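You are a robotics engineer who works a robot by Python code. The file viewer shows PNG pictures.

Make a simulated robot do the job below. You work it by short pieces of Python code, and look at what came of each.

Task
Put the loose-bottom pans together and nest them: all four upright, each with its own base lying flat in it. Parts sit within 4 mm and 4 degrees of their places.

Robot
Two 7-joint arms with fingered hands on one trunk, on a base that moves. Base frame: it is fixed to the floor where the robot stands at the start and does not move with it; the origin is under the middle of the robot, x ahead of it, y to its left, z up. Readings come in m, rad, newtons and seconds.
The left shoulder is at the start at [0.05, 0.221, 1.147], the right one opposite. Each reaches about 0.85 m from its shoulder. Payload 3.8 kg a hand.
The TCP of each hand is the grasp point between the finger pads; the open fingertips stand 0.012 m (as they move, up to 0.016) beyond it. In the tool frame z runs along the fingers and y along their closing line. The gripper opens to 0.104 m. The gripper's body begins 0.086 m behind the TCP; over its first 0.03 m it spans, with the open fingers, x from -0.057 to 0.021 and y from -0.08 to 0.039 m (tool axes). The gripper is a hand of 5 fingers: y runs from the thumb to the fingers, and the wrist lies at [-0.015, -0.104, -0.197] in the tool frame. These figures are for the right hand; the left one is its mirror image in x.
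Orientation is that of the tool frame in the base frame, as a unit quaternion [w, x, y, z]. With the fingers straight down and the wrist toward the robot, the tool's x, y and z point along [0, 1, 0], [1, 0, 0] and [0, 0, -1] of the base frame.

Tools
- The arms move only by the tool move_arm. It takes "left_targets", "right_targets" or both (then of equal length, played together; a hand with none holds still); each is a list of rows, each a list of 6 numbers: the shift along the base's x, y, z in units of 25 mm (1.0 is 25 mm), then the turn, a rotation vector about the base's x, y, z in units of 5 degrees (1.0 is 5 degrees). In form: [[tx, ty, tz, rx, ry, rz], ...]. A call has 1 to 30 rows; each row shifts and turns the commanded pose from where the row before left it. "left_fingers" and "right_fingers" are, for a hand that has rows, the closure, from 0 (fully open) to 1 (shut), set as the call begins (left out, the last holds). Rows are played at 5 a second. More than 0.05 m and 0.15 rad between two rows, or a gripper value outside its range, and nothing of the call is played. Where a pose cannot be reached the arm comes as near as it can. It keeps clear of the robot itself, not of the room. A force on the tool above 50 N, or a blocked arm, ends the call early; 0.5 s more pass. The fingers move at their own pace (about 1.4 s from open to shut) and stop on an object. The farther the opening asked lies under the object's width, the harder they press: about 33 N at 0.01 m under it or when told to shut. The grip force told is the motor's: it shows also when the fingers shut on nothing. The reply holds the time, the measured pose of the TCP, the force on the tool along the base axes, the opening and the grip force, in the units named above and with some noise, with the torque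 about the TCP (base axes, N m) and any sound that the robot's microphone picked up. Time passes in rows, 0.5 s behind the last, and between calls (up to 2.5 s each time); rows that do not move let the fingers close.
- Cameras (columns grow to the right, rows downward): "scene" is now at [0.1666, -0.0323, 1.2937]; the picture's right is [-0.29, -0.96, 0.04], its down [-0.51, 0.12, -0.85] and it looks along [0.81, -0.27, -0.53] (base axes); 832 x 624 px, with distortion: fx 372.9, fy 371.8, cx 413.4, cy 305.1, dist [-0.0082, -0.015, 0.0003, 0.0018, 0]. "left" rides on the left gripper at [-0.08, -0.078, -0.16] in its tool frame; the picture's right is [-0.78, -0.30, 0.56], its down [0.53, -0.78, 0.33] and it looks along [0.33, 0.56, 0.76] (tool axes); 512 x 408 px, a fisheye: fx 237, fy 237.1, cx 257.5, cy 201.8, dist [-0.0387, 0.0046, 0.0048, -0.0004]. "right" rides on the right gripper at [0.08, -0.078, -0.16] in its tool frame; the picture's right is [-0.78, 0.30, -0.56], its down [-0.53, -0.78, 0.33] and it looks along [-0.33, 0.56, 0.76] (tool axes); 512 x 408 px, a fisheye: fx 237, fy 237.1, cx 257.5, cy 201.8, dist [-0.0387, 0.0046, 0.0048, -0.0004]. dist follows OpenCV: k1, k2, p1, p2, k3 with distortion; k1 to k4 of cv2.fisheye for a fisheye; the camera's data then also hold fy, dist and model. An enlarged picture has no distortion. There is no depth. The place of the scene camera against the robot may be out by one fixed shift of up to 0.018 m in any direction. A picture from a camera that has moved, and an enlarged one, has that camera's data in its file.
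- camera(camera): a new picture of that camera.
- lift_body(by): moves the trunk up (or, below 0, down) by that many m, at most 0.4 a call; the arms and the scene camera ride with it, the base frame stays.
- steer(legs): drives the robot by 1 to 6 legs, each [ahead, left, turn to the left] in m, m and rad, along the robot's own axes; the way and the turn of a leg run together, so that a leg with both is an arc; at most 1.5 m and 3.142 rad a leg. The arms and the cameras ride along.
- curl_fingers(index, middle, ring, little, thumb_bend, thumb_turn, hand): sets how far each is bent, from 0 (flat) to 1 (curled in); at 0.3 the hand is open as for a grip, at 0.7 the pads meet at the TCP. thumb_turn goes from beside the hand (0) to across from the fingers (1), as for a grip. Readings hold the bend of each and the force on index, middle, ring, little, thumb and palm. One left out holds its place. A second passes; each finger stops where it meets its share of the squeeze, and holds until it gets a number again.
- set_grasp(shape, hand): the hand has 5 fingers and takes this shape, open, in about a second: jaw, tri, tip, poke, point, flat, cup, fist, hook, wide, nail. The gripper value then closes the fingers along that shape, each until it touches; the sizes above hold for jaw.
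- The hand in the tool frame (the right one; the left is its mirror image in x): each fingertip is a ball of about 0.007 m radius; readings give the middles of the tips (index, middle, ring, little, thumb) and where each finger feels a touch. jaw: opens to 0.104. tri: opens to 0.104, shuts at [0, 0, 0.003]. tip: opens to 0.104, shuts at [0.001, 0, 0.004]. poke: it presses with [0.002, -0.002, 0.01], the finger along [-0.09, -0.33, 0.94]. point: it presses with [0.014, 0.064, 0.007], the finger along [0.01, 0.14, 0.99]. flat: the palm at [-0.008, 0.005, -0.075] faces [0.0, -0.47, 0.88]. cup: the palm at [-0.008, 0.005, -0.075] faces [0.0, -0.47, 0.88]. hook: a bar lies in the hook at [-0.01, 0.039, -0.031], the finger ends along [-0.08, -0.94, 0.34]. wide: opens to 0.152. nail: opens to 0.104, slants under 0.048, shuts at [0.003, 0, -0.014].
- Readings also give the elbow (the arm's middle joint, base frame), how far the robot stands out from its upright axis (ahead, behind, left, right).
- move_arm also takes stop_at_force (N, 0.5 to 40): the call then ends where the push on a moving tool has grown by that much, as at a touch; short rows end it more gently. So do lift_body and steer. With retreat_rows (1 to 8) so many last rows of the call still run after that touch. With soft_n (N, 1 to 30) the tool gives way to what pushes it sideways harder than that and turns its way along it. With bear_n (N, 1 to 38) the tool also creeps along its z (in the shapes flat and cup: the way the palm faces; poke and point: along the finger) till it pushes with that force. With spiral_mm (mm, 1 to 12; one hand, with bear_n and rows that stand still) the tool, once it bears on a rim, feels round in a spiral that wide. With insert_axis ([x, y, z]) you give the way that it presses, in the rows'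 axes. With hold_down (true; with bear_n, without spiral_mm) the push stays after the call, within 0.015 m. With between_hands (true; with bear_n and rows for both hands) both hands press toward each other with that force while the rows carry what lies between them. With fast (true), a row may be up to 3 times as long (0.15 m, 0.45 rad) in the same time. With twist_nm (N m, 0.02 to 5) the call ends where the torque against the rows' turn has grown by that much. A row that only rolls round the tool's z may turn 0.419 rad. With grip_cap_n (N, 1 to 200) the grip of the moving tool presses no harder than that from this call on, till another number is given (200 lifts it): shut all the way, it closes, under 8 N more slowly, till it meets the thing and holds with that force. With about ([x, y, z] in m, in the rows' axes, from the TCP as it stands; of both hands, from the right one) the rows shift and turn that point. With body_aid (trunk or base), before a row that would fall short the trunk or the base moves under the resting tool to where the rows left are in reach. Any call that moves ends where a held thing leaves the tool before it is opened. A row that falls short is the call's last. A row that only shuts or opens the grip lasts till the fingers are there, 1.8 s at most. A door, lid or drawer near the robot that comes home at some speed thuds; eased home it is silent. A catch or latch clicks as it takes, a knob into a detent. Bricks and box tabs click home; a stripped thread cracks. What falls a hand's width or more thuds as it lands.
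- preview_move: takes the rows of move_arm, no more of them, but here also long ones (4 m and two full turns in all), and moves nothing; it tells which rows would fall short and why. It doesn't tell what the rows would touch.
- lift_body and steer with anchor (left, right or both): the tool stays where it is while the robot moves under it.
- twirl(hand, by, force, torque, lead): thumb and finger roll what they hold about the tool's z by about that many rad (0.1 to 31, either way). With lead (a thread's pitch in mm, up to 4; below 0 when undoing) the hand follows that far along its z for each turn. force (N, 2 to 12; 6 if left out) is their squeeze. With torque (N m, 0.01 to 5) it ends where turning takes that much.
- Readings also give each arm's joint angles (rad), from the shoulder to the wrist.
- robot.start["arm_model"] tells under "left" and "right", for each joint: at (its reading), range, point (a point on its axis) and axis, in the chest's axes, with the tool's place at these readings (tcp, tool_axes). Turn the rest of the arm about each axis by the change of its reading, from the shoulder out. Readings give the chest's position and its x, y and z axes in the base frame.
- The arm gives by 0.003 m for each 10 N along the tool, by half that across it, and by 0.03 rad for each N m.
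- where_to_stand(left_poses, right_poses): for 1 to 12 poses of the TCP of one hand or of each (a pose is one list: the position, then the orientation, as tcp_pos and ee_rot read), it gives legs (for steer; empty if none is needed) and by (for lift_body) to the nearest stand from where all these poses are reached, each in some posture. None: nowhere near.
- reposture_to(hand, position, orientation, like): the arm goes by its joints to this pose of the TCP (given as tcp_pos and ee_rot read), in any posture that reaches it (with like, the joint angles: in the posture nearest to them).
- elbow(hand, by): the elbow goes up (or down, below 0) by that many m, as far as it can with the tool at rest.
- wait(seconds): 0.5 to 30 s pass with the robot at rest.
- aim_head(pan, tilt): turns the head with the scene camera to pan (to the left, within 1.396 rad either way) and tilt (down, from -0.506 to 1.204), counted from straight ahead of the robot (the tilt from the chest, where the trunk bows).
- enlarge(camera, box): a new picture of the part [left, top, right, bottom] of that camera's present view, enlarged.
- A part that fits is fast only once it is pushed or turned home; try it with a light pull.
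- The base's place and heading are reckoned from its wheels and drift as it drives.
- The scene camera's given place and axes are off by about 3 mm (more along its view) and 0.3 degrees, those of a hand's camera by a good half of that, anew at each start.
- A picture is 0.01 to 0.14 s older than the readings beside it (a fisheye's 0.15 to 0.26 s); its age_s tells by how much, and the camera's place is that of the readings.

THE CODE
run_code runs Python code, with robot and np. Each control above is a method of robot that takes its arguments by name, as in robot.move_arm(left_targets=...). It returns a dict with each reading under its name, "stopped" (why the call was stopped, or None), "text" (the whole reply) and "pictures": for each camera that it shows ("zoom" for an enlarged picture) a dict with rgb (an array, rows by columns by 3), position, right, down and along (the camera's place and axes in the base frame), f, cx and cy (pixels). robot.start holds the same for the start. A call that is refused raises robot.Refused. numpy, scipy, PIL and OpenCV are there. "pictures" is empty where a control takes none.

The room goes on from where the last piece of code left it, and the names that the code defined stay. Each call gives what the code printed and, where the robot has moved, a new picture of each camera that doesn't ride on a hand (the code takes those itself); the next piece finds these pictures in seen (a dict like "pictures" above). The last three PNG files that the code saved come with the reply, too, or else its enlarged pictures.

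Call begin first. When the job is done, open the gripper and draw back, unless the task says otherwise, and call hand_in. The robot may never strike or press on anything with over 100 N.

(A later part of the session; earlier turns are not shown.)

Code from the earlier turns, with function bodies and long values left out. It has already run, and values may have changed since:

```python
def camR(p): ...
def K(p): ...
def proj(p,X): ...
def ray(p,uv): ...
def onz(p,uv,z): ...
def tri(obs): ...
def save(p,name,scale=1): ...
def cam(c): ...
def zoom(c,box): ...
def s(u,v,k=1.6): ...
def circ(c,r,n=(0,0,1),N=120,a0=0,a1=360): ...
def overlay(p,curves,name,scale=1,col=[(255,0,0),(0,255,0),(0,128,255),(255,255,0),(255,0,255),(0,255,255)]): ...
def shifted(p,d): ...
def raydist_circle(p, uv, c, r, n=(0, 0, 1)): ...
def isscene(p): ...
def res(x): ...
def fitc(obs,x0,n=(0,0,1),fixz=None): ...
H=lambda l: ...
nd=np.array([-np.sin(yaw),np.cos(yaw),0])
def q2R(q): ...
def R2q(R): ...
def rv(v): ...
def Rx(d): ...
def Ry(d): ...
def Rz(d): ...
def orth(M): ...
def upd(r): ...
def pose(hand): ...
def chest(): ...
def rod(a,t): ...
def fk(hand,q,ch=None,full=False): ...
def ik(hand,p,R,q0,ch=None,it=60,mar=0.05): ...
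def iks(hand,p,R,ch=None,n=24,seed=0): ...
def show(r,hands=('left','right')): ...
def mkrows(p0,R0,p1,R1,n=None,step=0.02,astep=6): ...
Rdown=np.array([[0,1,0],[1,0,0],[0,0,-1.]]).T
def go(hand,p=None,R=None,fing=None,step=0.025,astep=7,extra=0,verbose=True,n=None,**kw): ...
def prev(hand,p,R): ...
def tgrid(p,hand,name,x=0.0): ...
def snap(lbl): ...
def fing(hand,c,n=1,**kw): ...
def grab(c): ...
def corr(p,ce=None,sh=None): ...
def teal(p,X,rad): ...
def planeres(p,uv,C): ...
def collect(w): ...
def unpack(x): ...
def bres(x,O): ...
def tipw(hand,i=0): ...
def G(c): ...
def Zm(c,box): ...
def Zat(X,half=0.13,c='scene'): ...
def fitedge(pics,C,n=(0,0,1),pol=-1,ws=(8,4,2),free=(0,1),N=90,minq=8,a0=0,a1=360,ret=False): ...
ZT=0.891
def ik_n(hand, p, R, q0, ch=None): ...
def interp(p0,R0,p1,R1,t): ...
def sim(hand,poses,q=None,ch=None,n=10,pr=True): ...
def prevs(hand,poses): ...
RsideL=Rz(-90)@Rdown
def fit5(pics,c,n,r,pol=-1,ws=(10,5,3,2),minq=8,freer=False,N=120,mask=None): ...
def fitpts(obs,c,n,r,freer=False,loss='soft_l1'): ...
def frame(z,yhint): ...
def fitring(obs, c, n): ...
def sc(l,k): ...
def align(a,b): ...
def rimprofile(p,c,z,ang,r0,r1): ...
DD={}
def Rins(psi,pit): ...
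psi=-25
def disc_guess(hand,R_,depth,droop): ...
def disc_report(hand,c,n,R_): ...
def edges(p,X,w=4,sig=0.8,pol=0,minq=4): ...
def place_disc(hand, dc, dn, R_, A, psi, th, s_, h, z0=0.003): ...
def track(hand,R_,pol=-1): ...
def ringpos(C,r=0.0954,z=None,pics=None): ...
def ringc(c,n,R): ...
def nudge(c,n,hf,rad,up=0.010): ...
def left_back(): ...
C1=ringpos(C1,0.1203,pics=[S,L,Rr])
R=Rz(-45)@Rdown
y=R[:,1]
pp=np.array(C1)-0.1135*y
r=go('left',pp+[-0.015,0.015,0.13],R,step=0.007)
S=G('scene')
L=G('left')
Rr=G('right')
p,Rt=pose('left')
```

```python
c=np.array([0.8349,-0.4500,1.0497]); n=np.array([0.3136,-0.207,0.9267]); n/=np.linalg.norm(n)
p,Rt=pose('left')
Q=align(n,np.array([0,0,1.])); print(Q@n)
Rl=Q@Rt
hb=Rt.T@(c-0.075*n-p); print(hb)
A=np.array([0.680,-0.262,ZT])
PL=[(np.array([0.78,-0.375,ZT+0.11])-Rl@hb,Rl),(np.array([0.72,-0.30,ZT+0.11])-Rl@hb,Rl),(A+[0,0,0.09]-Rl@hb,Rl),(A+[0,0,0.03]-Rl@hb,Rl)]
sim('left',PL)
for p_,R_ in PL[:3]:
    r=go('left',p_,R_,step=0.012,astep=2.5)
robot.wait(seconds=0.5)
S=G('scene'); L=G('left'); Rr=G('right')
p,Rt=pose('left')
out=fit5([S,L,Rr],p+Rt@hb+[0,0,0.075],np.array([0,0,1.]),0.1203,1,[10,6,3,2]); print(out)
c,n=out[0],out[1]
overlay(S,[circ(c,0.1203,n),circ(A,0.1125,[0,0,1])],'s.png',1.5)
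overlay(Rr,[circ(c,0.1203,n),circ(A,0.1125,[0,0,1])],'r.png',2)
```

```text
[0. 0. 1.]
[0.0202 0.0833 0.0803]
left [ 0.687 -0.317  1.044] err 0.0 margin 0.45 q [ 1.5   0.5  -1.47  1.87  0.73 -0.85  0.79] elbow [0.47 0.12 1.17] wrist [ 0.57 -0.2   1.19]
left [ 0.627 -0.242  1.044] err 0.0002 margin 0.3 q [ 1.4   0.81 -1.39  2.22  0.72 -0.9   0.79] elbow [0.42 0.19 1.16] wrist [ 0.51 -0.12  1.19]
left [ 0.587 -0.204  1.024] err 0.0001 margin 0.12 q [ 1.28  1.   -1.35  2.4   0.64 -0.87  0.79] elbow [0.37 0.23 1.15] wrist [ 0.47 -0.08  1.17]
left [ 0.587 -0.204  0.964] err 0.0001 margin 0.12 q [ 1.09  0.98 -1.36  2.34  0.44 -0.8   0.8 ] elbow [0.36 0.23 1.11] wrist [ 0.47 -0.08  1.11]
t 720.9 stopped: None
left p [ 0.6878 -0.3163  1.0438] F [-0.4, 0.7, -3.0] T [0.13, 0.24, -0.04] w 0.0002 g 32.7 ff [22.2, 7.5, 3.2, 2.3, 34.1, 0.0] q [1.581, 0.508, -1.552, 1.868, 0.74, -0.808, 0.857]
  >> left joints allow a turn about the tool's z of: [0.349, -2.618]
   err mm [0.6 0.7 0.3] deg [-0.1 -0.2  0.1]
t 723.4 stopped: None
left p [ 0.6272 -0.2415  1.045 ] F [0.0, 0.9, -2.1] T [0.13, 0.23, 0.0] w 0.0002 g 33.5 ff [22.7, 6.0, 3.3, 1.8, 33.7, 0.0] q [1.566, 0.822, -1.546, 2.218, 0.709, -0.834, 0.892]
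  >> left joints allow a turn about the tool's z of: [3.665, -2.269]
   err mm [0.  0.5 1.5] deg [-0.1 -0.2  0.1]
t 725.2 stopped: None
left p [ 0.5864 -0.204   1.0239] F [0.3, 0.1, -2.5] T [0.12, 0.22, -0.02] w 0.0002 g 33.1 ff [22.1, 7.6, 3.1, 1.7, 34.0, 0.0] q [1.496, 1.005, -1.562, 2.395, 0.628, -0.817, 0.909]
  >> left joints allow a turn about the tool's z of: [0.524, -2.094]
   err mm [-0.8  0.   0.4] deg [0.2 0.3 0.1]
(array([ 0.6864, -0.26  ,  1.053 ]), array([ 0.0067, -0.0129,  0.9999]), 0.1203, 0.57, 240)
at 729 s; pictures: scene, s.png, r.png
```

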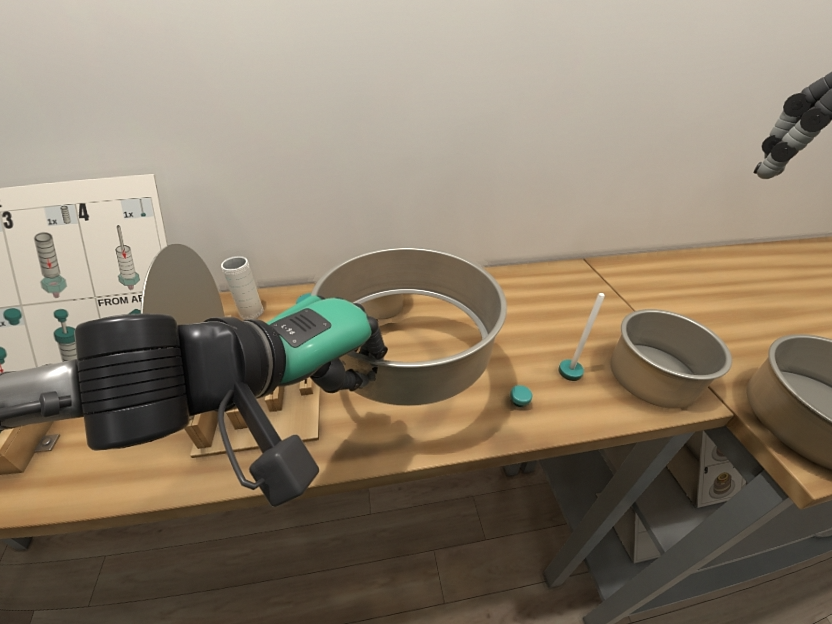

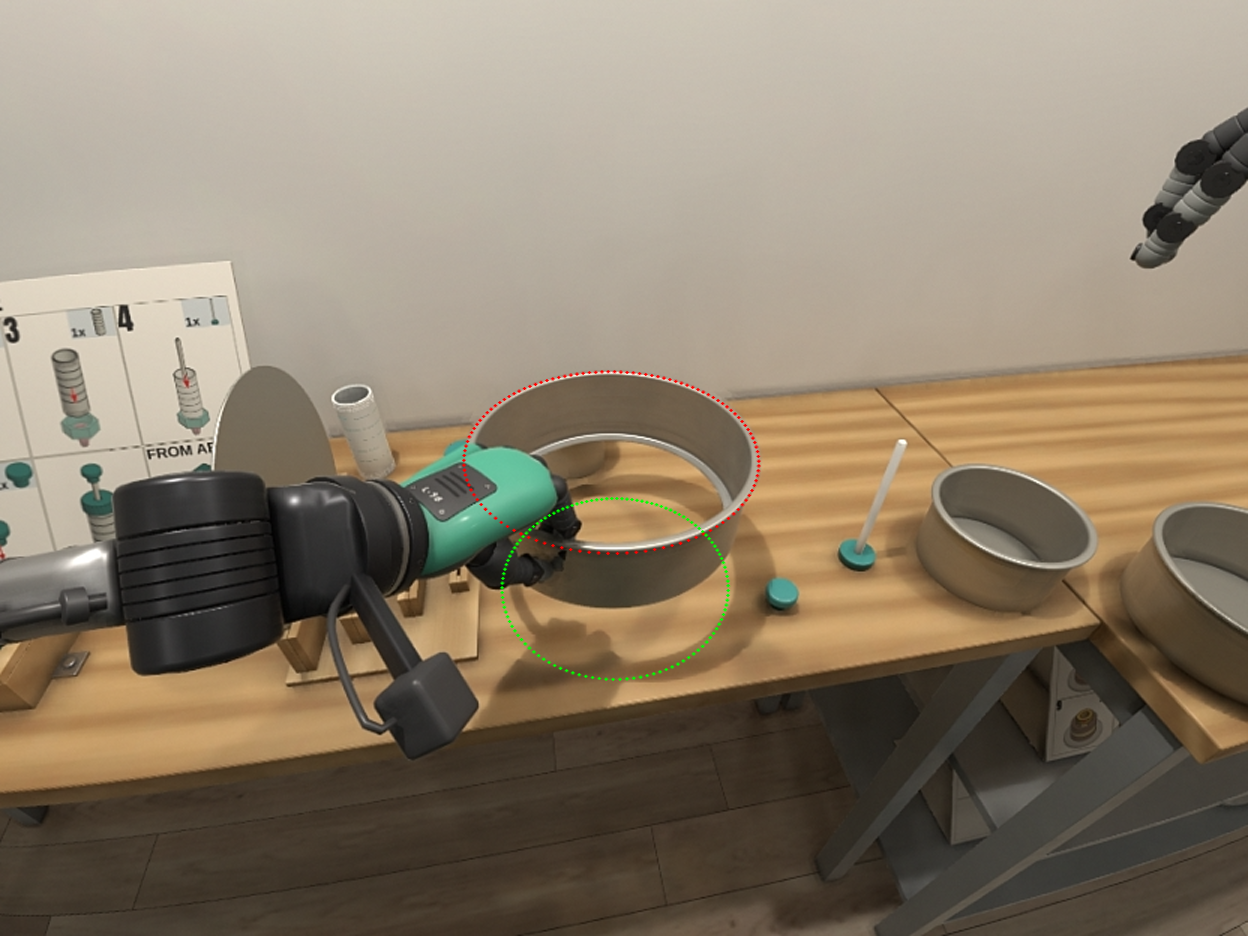

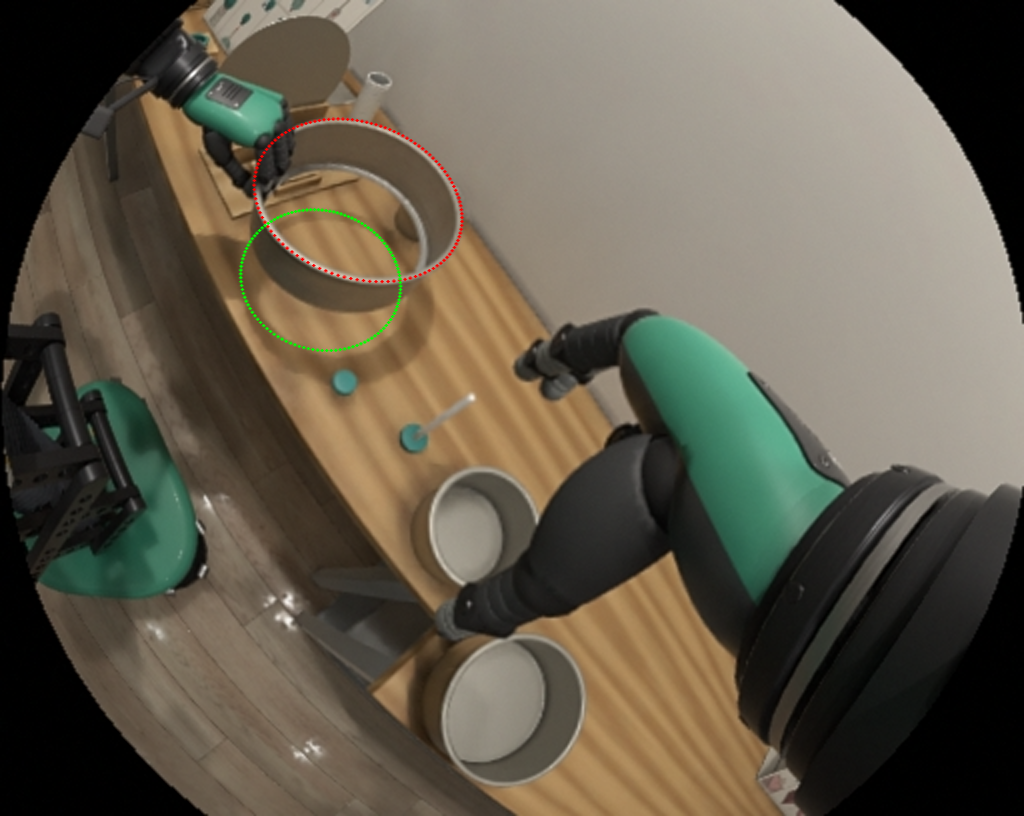

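```python
p,Rt=pose('left')
r=go('left',p+[-0.006,-0.004,-0.075],Rt,step=0.01)
p,Rt=pose('left')
r=go('left',p+[0,0,-0.02],Rt,step=0.002,stop_at_force=3)
r=robot.wait(seconds=0.6); upd(r); print(r['left_ft_force'],r['left_wrist_torque'],r['left_tcp_pos'])
S=G('scene'); Rr=G('right'); save(Rr,'r.png',2)
print(ringpos(A,0.1203,pics=[S,Rr]))
print(fit5([S,Rr],A+[0,0,0.075],np.array([0,0,1.]),0.1203,1,[6,3,2]))
```

```text
t 732.8 stopped: None
left p [ 0.5807 -0.2098  0.9469] F [0.2, 0.3, -3.2] T [0.11, 0.28, 0.01] w 0.0002 g 32.9 ff [20.7, 8.0, 3.5, 1.3, 33.3, 0.0] q [1.309, 0.969, -1.641, 2.337, 0.316, -0.759, 1.012]
  >> left joints allow a turn about the tool's z of: [0.524, -1.396]
   err mm [ 0.3 -1.8 -2. ] deg [0. 0. 0.]
t 736.0 stopped: stopped in row 11 (left hand): the force on the tool changed by as much as was asked; the commanded pose now lies on the row's line, as far along as the tool got
left p [ 0.5791 -0.208   0.933 ] F [0.8, -0.6, -1.3] T [0.06, 0.17, 0.0] w 0.0002 g 32.6 ff [20.5, 10.4, 3.4, 1.0, 33.8, 0.0] q [1.264, 0.963, -1.644, 2.316, 0.258, -0.74, 1.025]
  >> left joints allow a turn about the tool's z of: [0.698, -2.094]
  >> stopped in row 11 (left hand): the force on the tool changed by as much as was asked; the commanded pose now lies on the row's line, as far along as the tool got
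   err mm [-1.6  1.8  6.1] deg [-0.2 -0.2 -0.1]
[-0.5, 0.6, -1.8] [0.02, 0.16, 0.0] [0.5789, -0.2082, 0.933]
ring [ 0.6802 -0.2641  0.966   0.1203] 0.59 116
[ 0.6802 -0.2641  0.891 ]
(array([ 0.6795, -0.2642,  0.9667]), array([ 0.0064, -0.0006,  1.    ]), 0.1203, 0.57, 191)
at 739 s; pictures: scene, r.png
```

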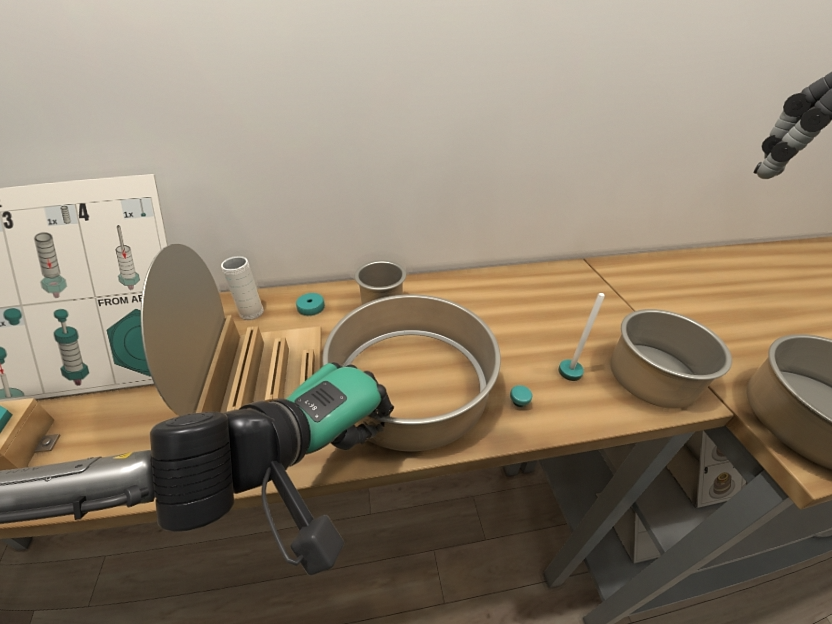

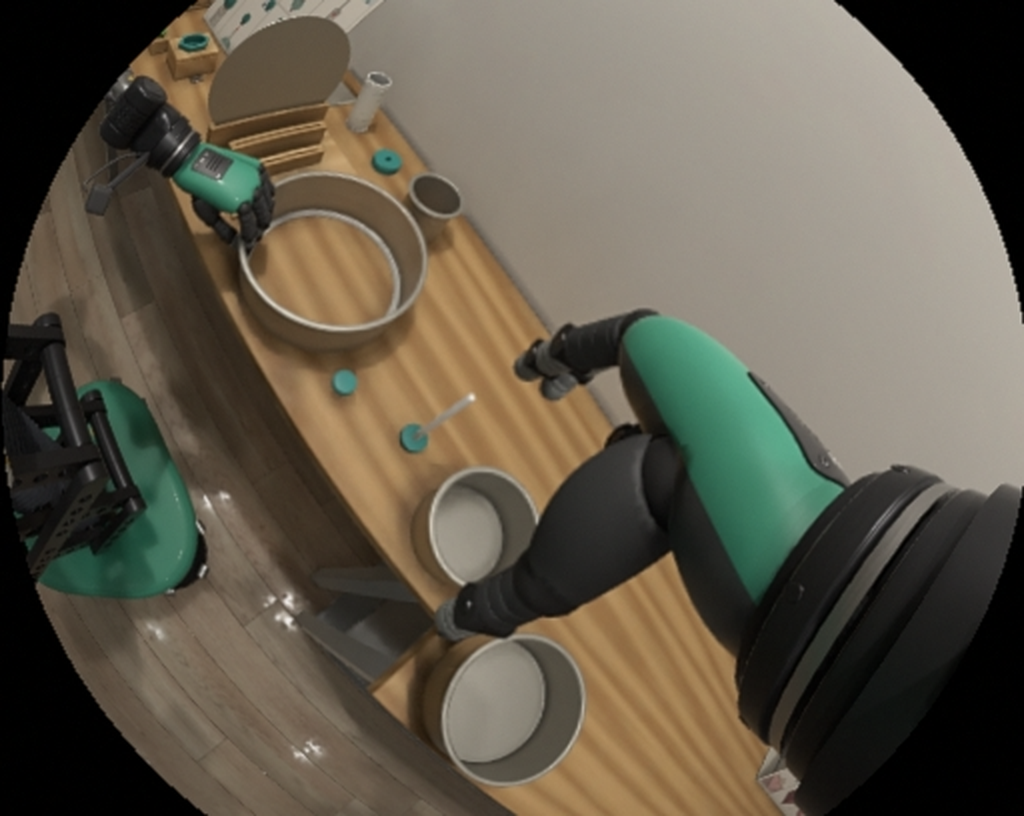

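```python
r=robot.move_arm(left_targets=[[0,0,-0.06,0,0,0],[0]*6,[0]*6]); upd(r); print(r['left_ft_force'])
r=fing('left',0.55,4)
p,Rt=pose('left')
r=go('left',p+[-0.004,0.002,0.075],Rt,step=0.008,stop_at_force=4)
r=go('left',np.array([0.58,-0.17,1.12]),Rz(-35)@Rdown,step=0.02)
S=G('scene'); Rr=G('right'); robot.wait(seconds=0.5); L=G('left')
A=ringpos(A,0.1203,pics=[S,Rr,L]); print(A)
print(DD, nd, RsideL, Rins(-25,10))
```

```text
[-0.1, 0.4, 0.1]
t 748.3 stopped: None
left p [ 0.5767 -0.206   1.0067] F [0.1, -0.8, 0.2] T [0.02, 0.0, 0.01] w 0.0468 g 0.0 ff [0.0, 0.0, 0.0, 0.0, 0.0, 0.0] q [1.421, 1.005, -1.555, 2.419, 0.538, -0.829, 0.937]
  >> left joints allow a turn about the tool's z of: [0.524, -1.92]
   err mm [-0.3  0.4  0.1] deg [0. 0. 0.]
t 750.5 stopped: None
left p [ 0.5796 -0.1701  1.1208] F [0.5, 0.2, -0.2] T [-0.01, 0.02, -0.03] w 0.0468 g 0.0 ff [0.0, 0.0, 0.0, 0.1, 0.1, 0.1] q [1.834, 0.878, -1.395, 2.199, 1.419, -1.278, 0.766]
  >> left joints allow a turn about the tool's z of: [3.316, -2.967]
   err mm [-0.4 -0.1  0.8] deg [ 0.1  0.1 -0.2]
ring [ 0.6799 -0.2643  0.966   0.1203] 0.49 196
[ 0.6799 -0.2643  0.891 ]
{1: array([0.6926, 0.0174, 1.0113, 0.1102]), 2: array([ 0.6977, -0.0267,  0.9829,  0.0854]), 3: array([ 0.7021, -0.0676,  0.9569,  0.0605]), 4: array([ 0.7062, -0.108 ,  0.9332,  0.036 ])} [-0.0683  0.9977  0.    ] [[ 1.  0.  0.]
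 [ 0. -1.  0.]
 [ 0.  0. -1.]] [[ 0.4226  0.1574  0.8925]
 [ 0.9063 -0.0734 -0.4162]
 [ 0.      0.9848 -0.1736]]
at 754 s; pictures: scene
```

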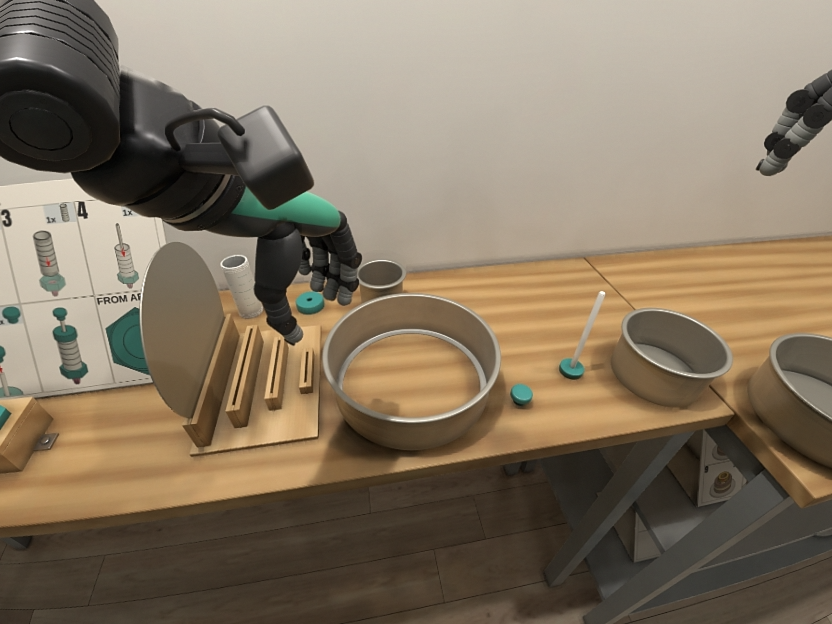

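```python
r=robot.lift_body(by=0.12); upd(r); print(r['stopped'], [ (k,r[k]) for k in r if 'chest' in k])
r=robot.aim_head(pan=0.05,tilt=0.75); upd(r)
r=robot.set_grasp(shape='tri',hand='left'); upd(r)
Rp=Rz(4)@RsideL
pk=np.array([0.6926,0.0174,1.1215-0.018])
d=np.array([np.cos(np.radians(psi)),np.sin(np.radians(psi)),0])
th=np.radians(35)
tcp_ins=A+d*(0.0996-0.202*np.cos(th))+[0,0,0.003+0.202*np.sin(th)]
print(tcp_ins)
PP=[(np.array([0.66,-0.03,1.24]),Rins(-65,90)),(pk+[0,0,0.07],Rp),(pk,Rp),(pk+[0,0,0.08],Rp),(np.array([0.63,-0.10,1.20]),Rins(-60,65)),(np.array([0.61,-0.19,1.17]),Rins(-35,35)),(tcp_ins+[0,0,0.11],Rins(-25,10)),(tcp_ins,Rins(-25,10))]
sim('left',PP)
```

```text
None [('chest position', [0.141, -0.2195, 1.3332]), ('chest axes', [[1.0, 0.0044, -0.0087], [-0.0044, 1.0, 0.0001], [0.0087, 0.0, 1.0]])]
[ 0.6202 -0.2365  1.0099]
left [ 0.66 -0.03  1.24] err 0.0 margin 0.41 q [ 1.36  0.94 -0.98  1.64  1.76 -1.41 -0.46] elbow [0.37 0.22 1.31] wrist [0.63 0.07 1.44]
left [0.693 0.017 1.174] err 0.0 margin 0.47 q [ 1.34  0.84 -1.07  1.26  1.9  -1.53 -1.09] elbow [0.39 0.2  1.3 ] wrist [0.7  0.12 1.37]
left [0.693 0.017 1.104] err 0.0001 margin 0.49 q [ 1.24  0.86 -1.13  1.27  1.9  -1.41 -1.17] elbow [0.38 0.21 1.27] wrist [0.7  0.12 1.3 ]
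left [0.693 0.017 1.184] err 0.0001 margin 0.48 q [ 1.39  0.85 -1.12  1.26  1.94 -1.53 -1.09] elbow [0.39 0.2  1.31] wrist [0.7  0.12 1.38]
left [ 0.63 -0.1   1.2 ] err 0.0 margin 0.48 q [ 1.07  1.2  -0.99  2.03  1.84 -0.71 -0.43] elbow [0.3  0.27 1.28] wrist [0.55 0.06 1.33]
left [ 0.61 -0.19  1.17] err 0.0002 margin 0.16 q [ 0.14  0.77 -0.58  2.35 -0.14 -0.42  0.84] elbow [0.23 0.19 1.12] wrist [ 0.44 -0.05  1.2 ]
left [ 0.62  -0.236  1.12 ] err 0.0001 margin 0.19 q [-0.3  -0.11 -0.33  1.93 -0.6   0.41  0.44] elbow [ 0.12 -0.04  1.05] wrist [ 0.43 -0.13  1.05]
left [ 0.62  -0.236  1.01 ] err 0.0001 margin 0.3 q [-0.2  -0.01 -0.39  1.54 -0.15  0.69  0.07] elbow [ 0.15 -0.01  1.04] wrist [ 0.43 -0.13  0.94]
at 761 s; pictures: scene
```

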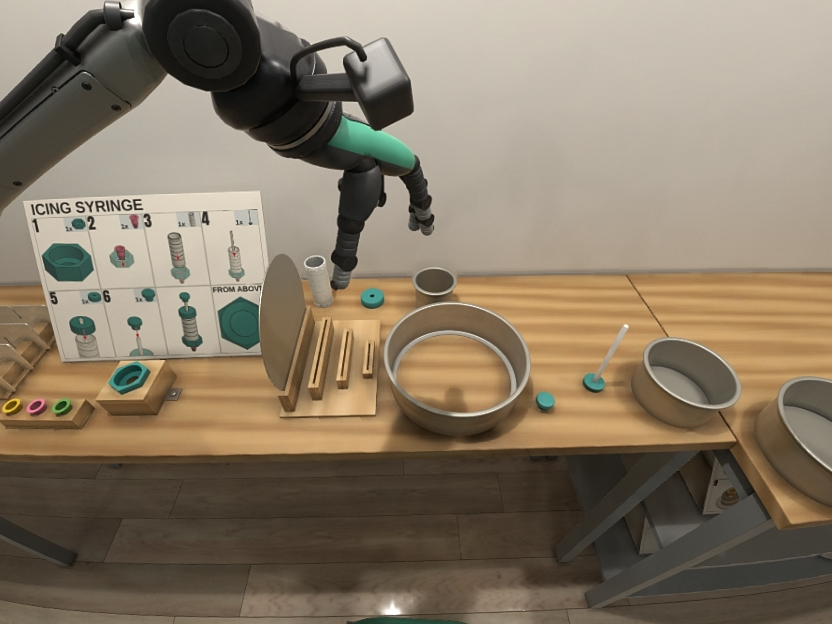

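```python
r=go('left',PP[0][0],PP[0][1],fing=0.72,step=0.025)
r=go('left',pk+[0,0,0.06],Rp,step=0.02)
print(r['left_fingertips'])
robot.wait(seconds=0.5)
S=G('scene'); L=G('left'); Rr=G('right')
out=fit5([S,L,Rr],DD[1][:3],nd,0.1102,-1,[4,3,2]); print(out)
out2=fit5([S,L,Rr],DD[1][:3],nd,0.1102,1,[4,3,2]); print(out2)
overlay(L,[circ(DD[1][:3],0.1102,nd)],'l.png',2)
overlay(S,[circ(DD[1][:3],0.1102,nd)],'s.png',1.5)
overlay(Rr,[circ(DD[1][:3],0.1102,nd)],'r.png',2)
```

```text
t 765.3 stopped: None
left p [ 0.6598 -0.0305  1.2396] F [0.2, -0.5, -0.8] T [0.0, -0.01, 0.01] w 0.0304 g 0.0 ff [0.0, 0.0, 0.0, 0.0, 0.1, 0.1] q [1.246, 0.895, -0.822, 1.648, 1.686, -1.482, -0.449]
  >> left joints allow a turn about the tool's z of: [1.745, -3.665]
   err mm [-0.2 -0.5 -0.4] deg [-0.4  0.1  0.1]
t 767.2 stopped: None
left p [0.6927 0.0178 1.1621] F [0.1, 0.3, -0.5] T [-0.03, 0.0, -0.02] w 0.0276 g 0.0 ff [0.0, 0.0, 0.0, 0.0, 0.1, 0.0] q [1.187, 0.791, -0.841, 1.283, 1.754, -1.606, -1.073]
  >> left joints allow a turn about the tool's z of: [0.873, -4.189]
   err mm [ 0.1  0.4 -1.4] deg [ 0.  -0.2  0. ]
[[-0.0091, 0.0217, 0.004], [0.0094, 0.0204, 0.0022], [0.0246, -0.0073, -0.0545], [0.0363, -0.0079, -0.0627], [-0.0002, -0.0216, 0.003]]
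(array([0.6914, 0.0174, 1.0131]), array([-0.0674,  0.9977, -0.012 ]), 0.1102, 0.88, 243)
(array([0.6866, 0.0172, 1.0131]), array([-0.0858,  0.9963, -0.0111]), 0.1102, 0.64, 86)
at 771 s; pictures: scene, l.png, s.png, r.png
```

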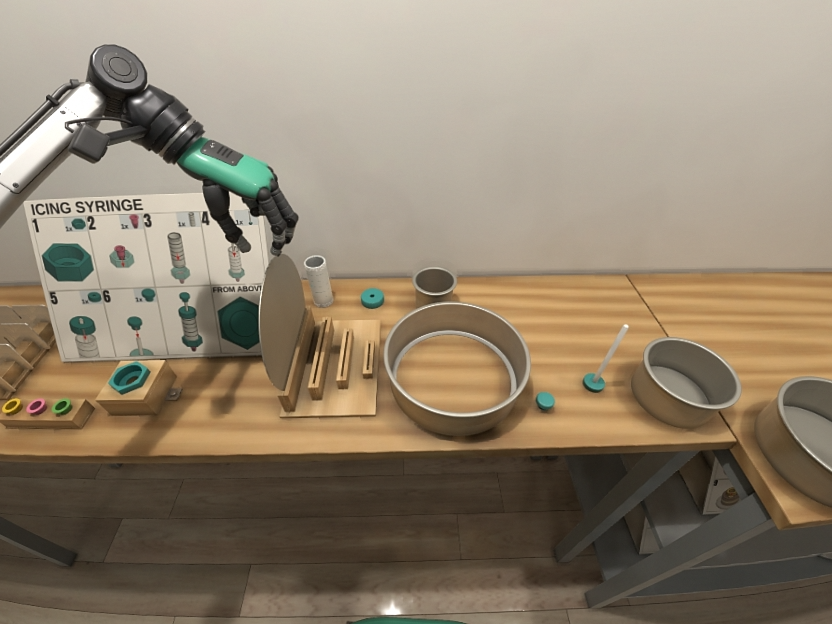

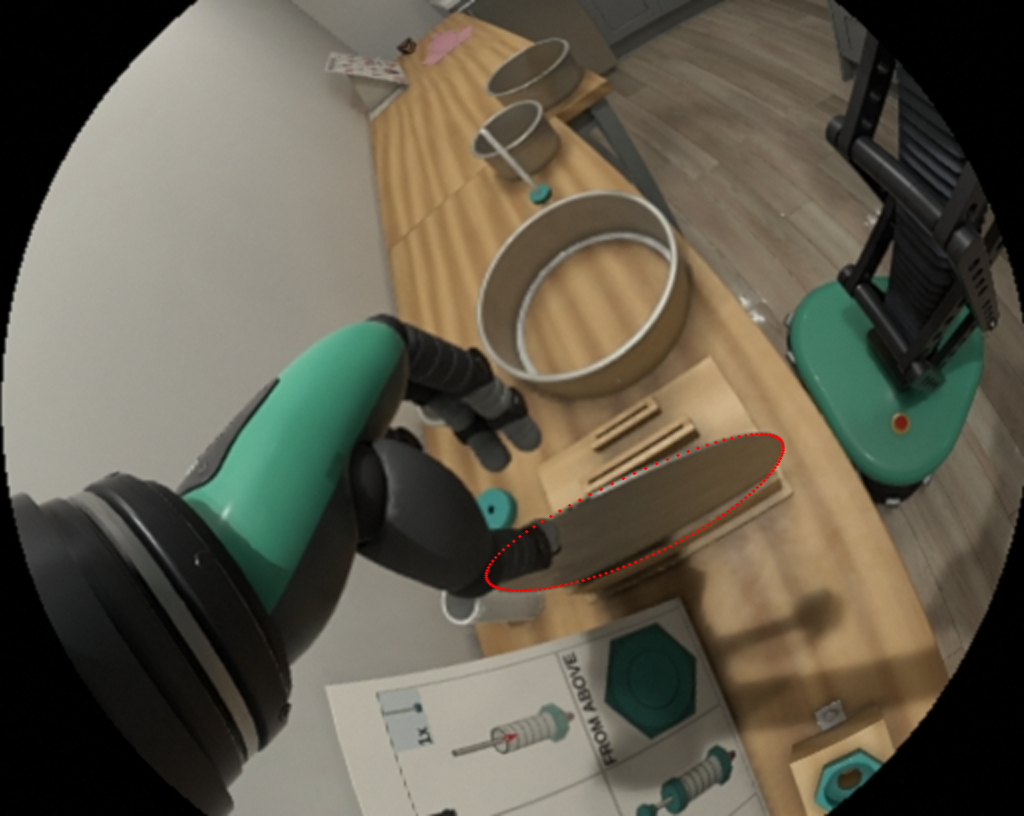

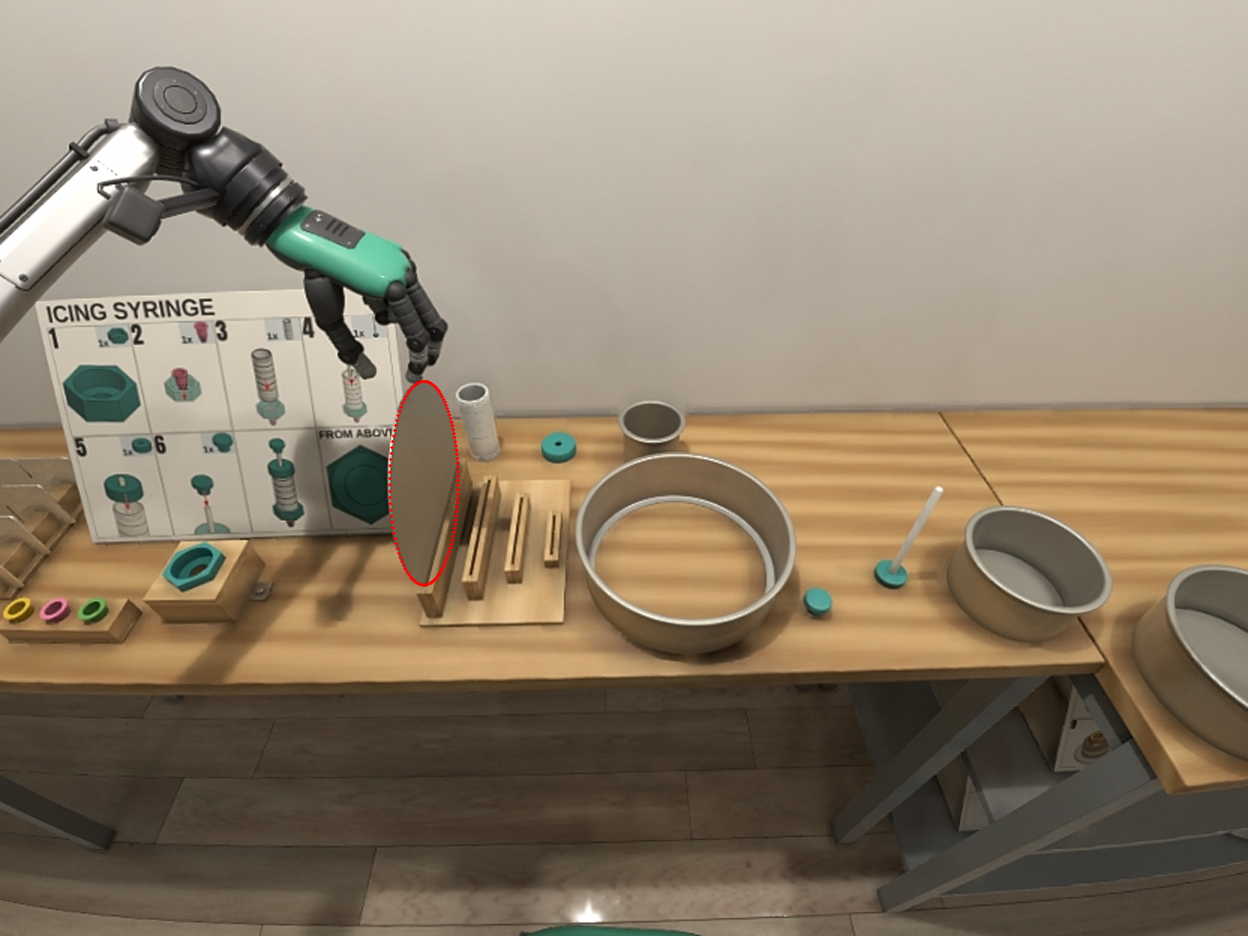

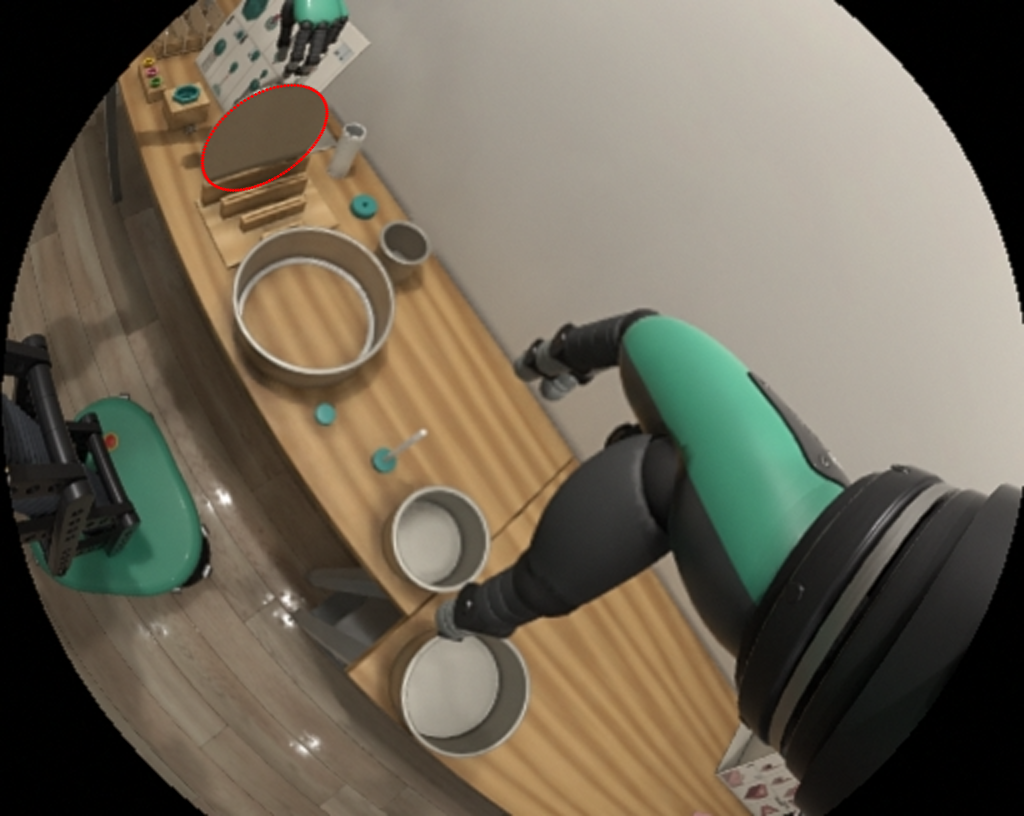

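```python
pk=np.array([0.6918,0.0184,1.103])
r=go('left',pk,Rp,step=0.005,stop_at_force=4)
if r['stopped'] is None:
    r=fing('left',1.0,5); show(r,['left'])
    r=go('left',pk+[0,0,0.065],Rp,step=0.005,stop_at_force=8)
    r=robot.wait(seconds=0.6); upd(r); print(r['left_ft_force'],r['left_wrist_torque'], r['left_fingertips'])
    S=G('scene'); L=G('left'); Rr=G('right')
    p,Rt=pose('left')
    out=fit5([S,L,Rr],p+[0,0,-0.0905],nd,0.1102,-1,[6,4,2]); print(out)
    c,n=out[:2]; print(Rt.T@(c-p),Rt.T@n)
    overlay(L,[circ(c,0.1102,n)],'l.png',2)
    overlay(S,[circ(c,0.1102,n)],'s.png',1.5)
```

```text
t 775.6 stopped: None
left p [0.6912 0.0158 1.1024] F [-0.3, 0.6, -0.4] T [-0.03, 0.01, 0.02] w 0.0276 g 0.1 ff [0.1, 0.1, 0.0, 0.1, 0.1, 0.0] q [1.093, 0.801, -0.876, 1.285, 1.742, -1.508, -1.138]
  >> left joints allow a turn about the tool's z of: [1.745, -4.014]
   err mm [-0.6 -2.6 -0.6] deg [ 0.  -0.1  0.1]
t 778.9 stopped: None
left p [0.6915 0.017  1.1042] F [1.0, -1.6, -0.2] T [-0.03, 0.01, 0.03] w 0.0 g 33.3 ff [16.1, 13.5, 0.1, 0.0, 29.2, 0.0] q [1.093, 0.803, -0.874, 1.285, 1.744, -1.51, -1.138]
  >> left joints allow a turn about the tool's z of: [1.745, -4.014]
t 783.1 stopped: None
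left p [0.6903 0.0177 1.1684] F [0.5, -0.5, -2.0] T [-0.02, 0.02, 0.0] w 0.0 g 33.2 ff [16.2, 13.5, 0.0, 0.1, 29.5, 0.0] q [1.197, 0.791, -0.84, 1.288, 1.751, -1.62, -1.059]
  >> left joints allow a turn about the tool's z of: [0.873, -4.189]
   err mm [-1.5 -0.7  0.4] deg [0.3 0.  0.1]
[-0.5, 0.9, -2.2] [-0.03, 0.01, -0.01] [[-0.0081, 0.0043, 0.0043], [0.0098, 0.005, 0.0036], [0.0249, -0.0051, -0.0646], [0.0366, -0.0055, -0.069], [-0.0005, -0.0059, 0.0017]]
(array([0.6922, 0.025 , 1.0746]), array([-0.0342,  0.9957,  0.0861]), 0.1102, 0.71, 200)
[ 0.0021 -0.0064  0.0939] [ 0.0377 -0.9961 -0.0801]
at 787 s; pictures: scene, l.png, s.png
```

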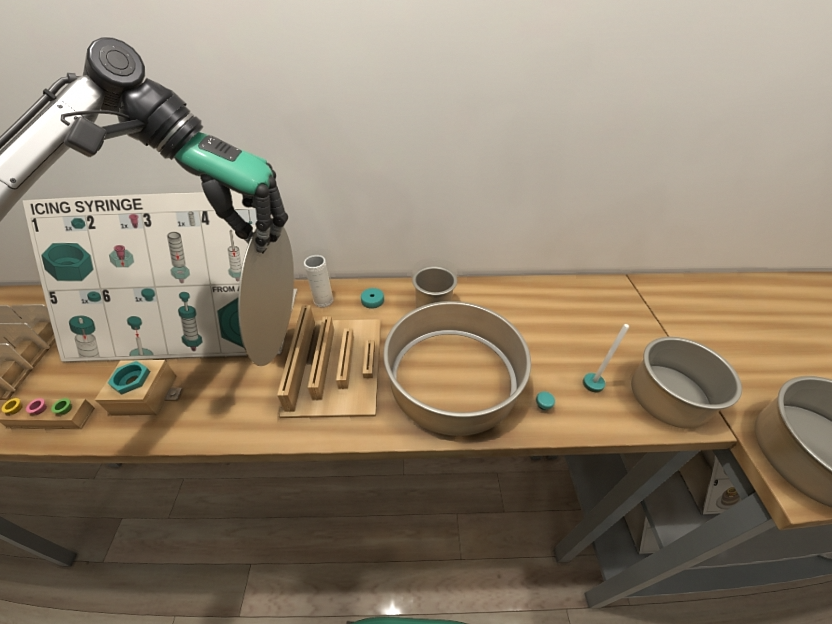

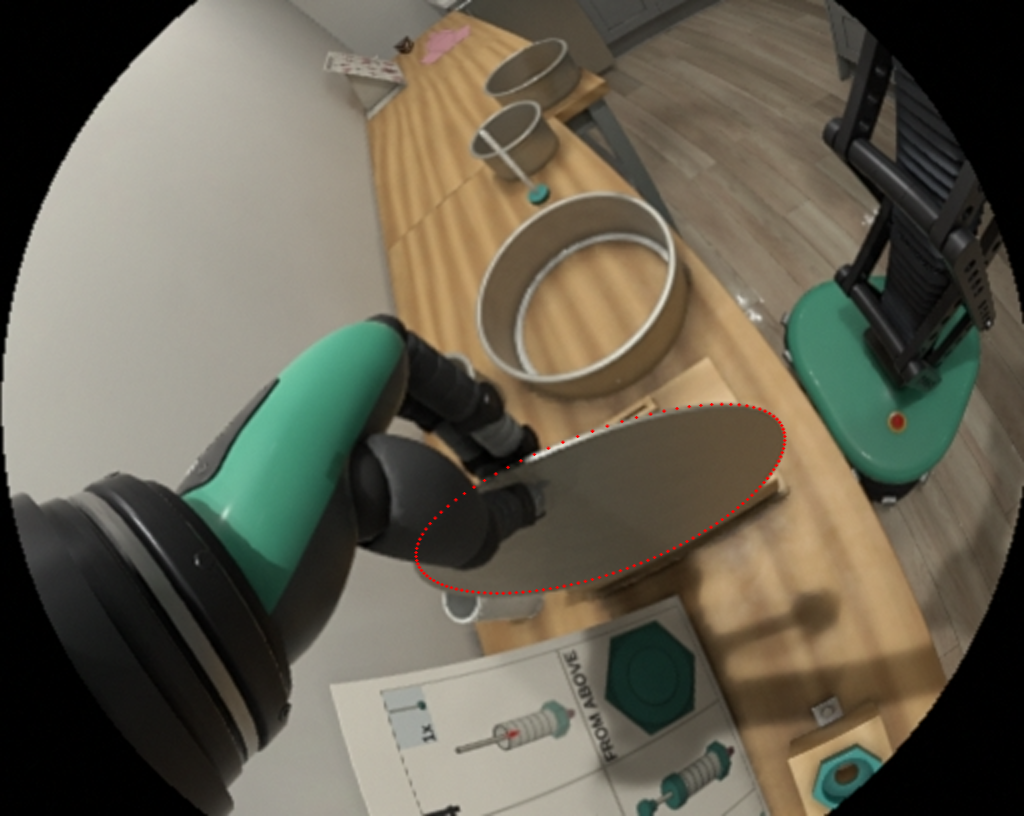

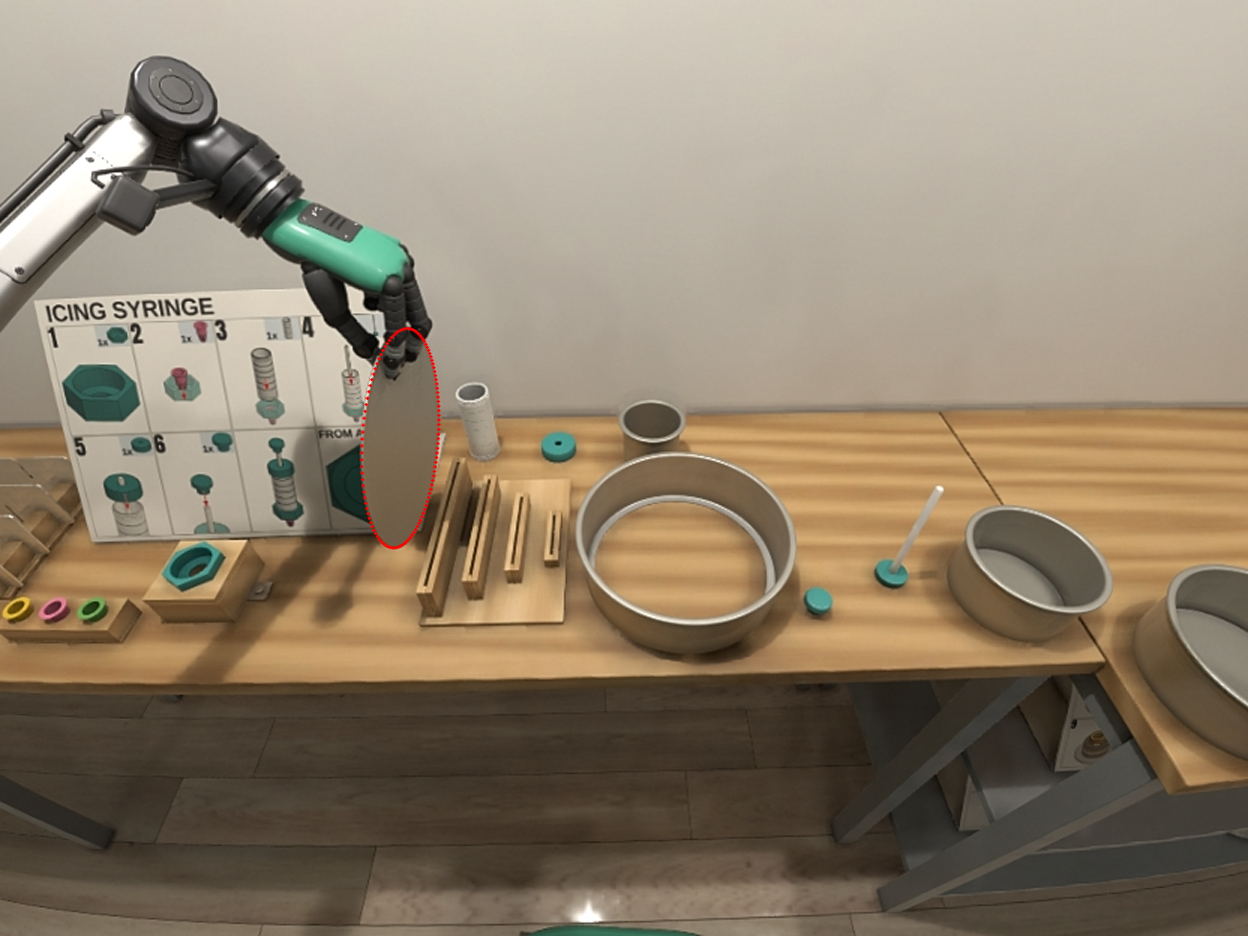

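```python
for p_,R_ in [(np.array([0.675,-0.02,1.205]),Rins(-82,88)),(np.array([0.63,-0.10,1.21]),Rins(-60,65)),(np.array([0.61,-0.19,1.19]),Rins(-35,35)),(tcp_ins+[0,0,0.135],Rins(-25,12))]:
    r=go('left',p_,R_,step=0.015,astep=3)
    if r['stopped']: break
r=robot.wait(seconds=0.6); upd(r); print(r['left_ft_force'],r['left_wrist_torque'], r['left_fingertips'])
S=G('scene'); L=G('left'); Rr=G('right')
p,Rt=pose('left')
def dguess(dr,dist=0.094):
    p,Rt=pose('left'); a=np.radians(dr)
    return p+Rt@np.array([0,-dist*np.sin(a),dist*np.cos(a)]), Rt@np.array([0,np.cos(a),np.sin(a)])
for dr in (14,20,26,32):
    c0,n0=dguess(dr)
    for pol in (-1,1):
        try: out=fit5([S,L,Rr],c0,n0,0.1102,pol,[10,6,3,2]); print(dr,pol,out)
        except Exception as e: print(e)
save(L,'l.png',2); save(S,'s.png',1.5); save(Rr,'r.png',2)
```

```text
t 790.2 stopped: None
left p [ 0.6757 -0.0208  1.2033] F [-0.3, -0.3, -3.0] T [-0.02, 0.02, 0.03] w 0.0 g 33.1 ff [15.7, 13.3, 0.0, 0.0, 28.8, 0.0] q [1.218, 0.808, -0.833, 1.428, 1.784, -1.567, -0.864]
  >> left joints allow a turn about the tool's z of: [1.571, -4.014]
   err mm [ 0.7 -0.8 -1.7] deg [ 0.   0.3 -0.2]
t 793.3 stopped: None
left p [ 0.6297 -0.099   1.2098] F [0.7, 0.6, -1.8] T [0.04, 0.02, 0.01] w 0.0 g 32.8 ff [15.7, 13.9, 0.0, 0.0, 30.2, 0.1] q [0.827, 1.096, -0.67, 2.03, 1.721, -0.86, -0.384]
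  >> left joints allow a turn about the tool's z of: [2.967, -2.967]
   err mm [-0.3  1.  -0.2] deg [ 0.1 -0.2 -0.3]
t 797.1 stopped: None
left p [ 0.6103 -0.1907  1.1909] F [-0.3, 0.3, -3.2] T [0.04, 0.11, -0.01] w 0.0 g 32.9 ff [16.7, 14.7, 0.1, 0.0, 32.7, 0.1] q [0.087, 0.649, -0.473, 2.386, 0.106, -0.489, 0.527]
  >> left joints allow a turn about the tool's z of: [0.698, -0.698]
   err mm [ 0.3 -0.7  0.9] deg [-0.3  0.4  0.2]
t 800.0 stopped: None
left p [ 0.6205 -0.2372  1.1444] F [0.2, 0.6, -1.8] T [0.08, 0.11, -0.01] w 0.0 g 33.2 ff [17.0, 14.8, 0.0, 0.0, 33.5, 0.0] q [-0.264, -0.007, -0.41, 2.025, -0.375, 0.246, 0.281]
  >> left joints allow a turn about the tool's z of: [3.316, 0.0]
   err mm [ 0.3 -0.7 -0.5] deg [-0.1 -0.3 -0. ]
[0.1, 0.3, -2.3] [0.07, 0.19, 0.02] [[-0.0086, 0.0044, 0.0045], [0.0095, 0.0053, 0.004], [0.0249, -0.0051, -0.0646], [0.0366, -0.0055, -0.069], [-0.0005, -0.0059, 0.0017]]
14 -1 (array([ 0.691 , -0.2698,  1.0958]), array([ 0.4453, -0.3047,  0.842 ]), 0.1102, 0.27, 161)
14 1 (array([ 0.6932, -0.2753,  1.1058]), array([ 0.3637, -0.2949,  0.8836]), 0.1102, 0.79, 111)
20 -1 (array([ 0.6909, -0.2698,  1.0958]), array([ 0.4456, -0.3049,  0.8417]), 0.1102, 0.26, 161)
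20 1 (array([ 0.6894, -0.2709,  1.0996]), array([ 0.4373, -0.3057,  0.8458]), 0.1102, 0.48, 126)
26 -1 (array([ 0.691 , -0.2698,  1.0958]), array([ 0.4455, -0.3047,  0.8418]), 0.1102, 0.27, 161)
26 1 (array([ 0.6867, -0.2686,  1.0928]), array([ 0.4971, -0.2566,  0.8288]), 0.1102, 0.61, 102)
32 -1 (array([ 0.6856, -0.2669,  1.0827]), array([ 0.5825, -0.2752,  0.7649]), 0.1102, 0.53, 90)
32 1 (array([ 0.6799, -0.263 ,  1.0832]), array([ 0.5931, -0.2195,  0.7746]), 0.1102, 0.87, 110)
at 804 s; pictures: scene, l.png, s.png, r.png
```

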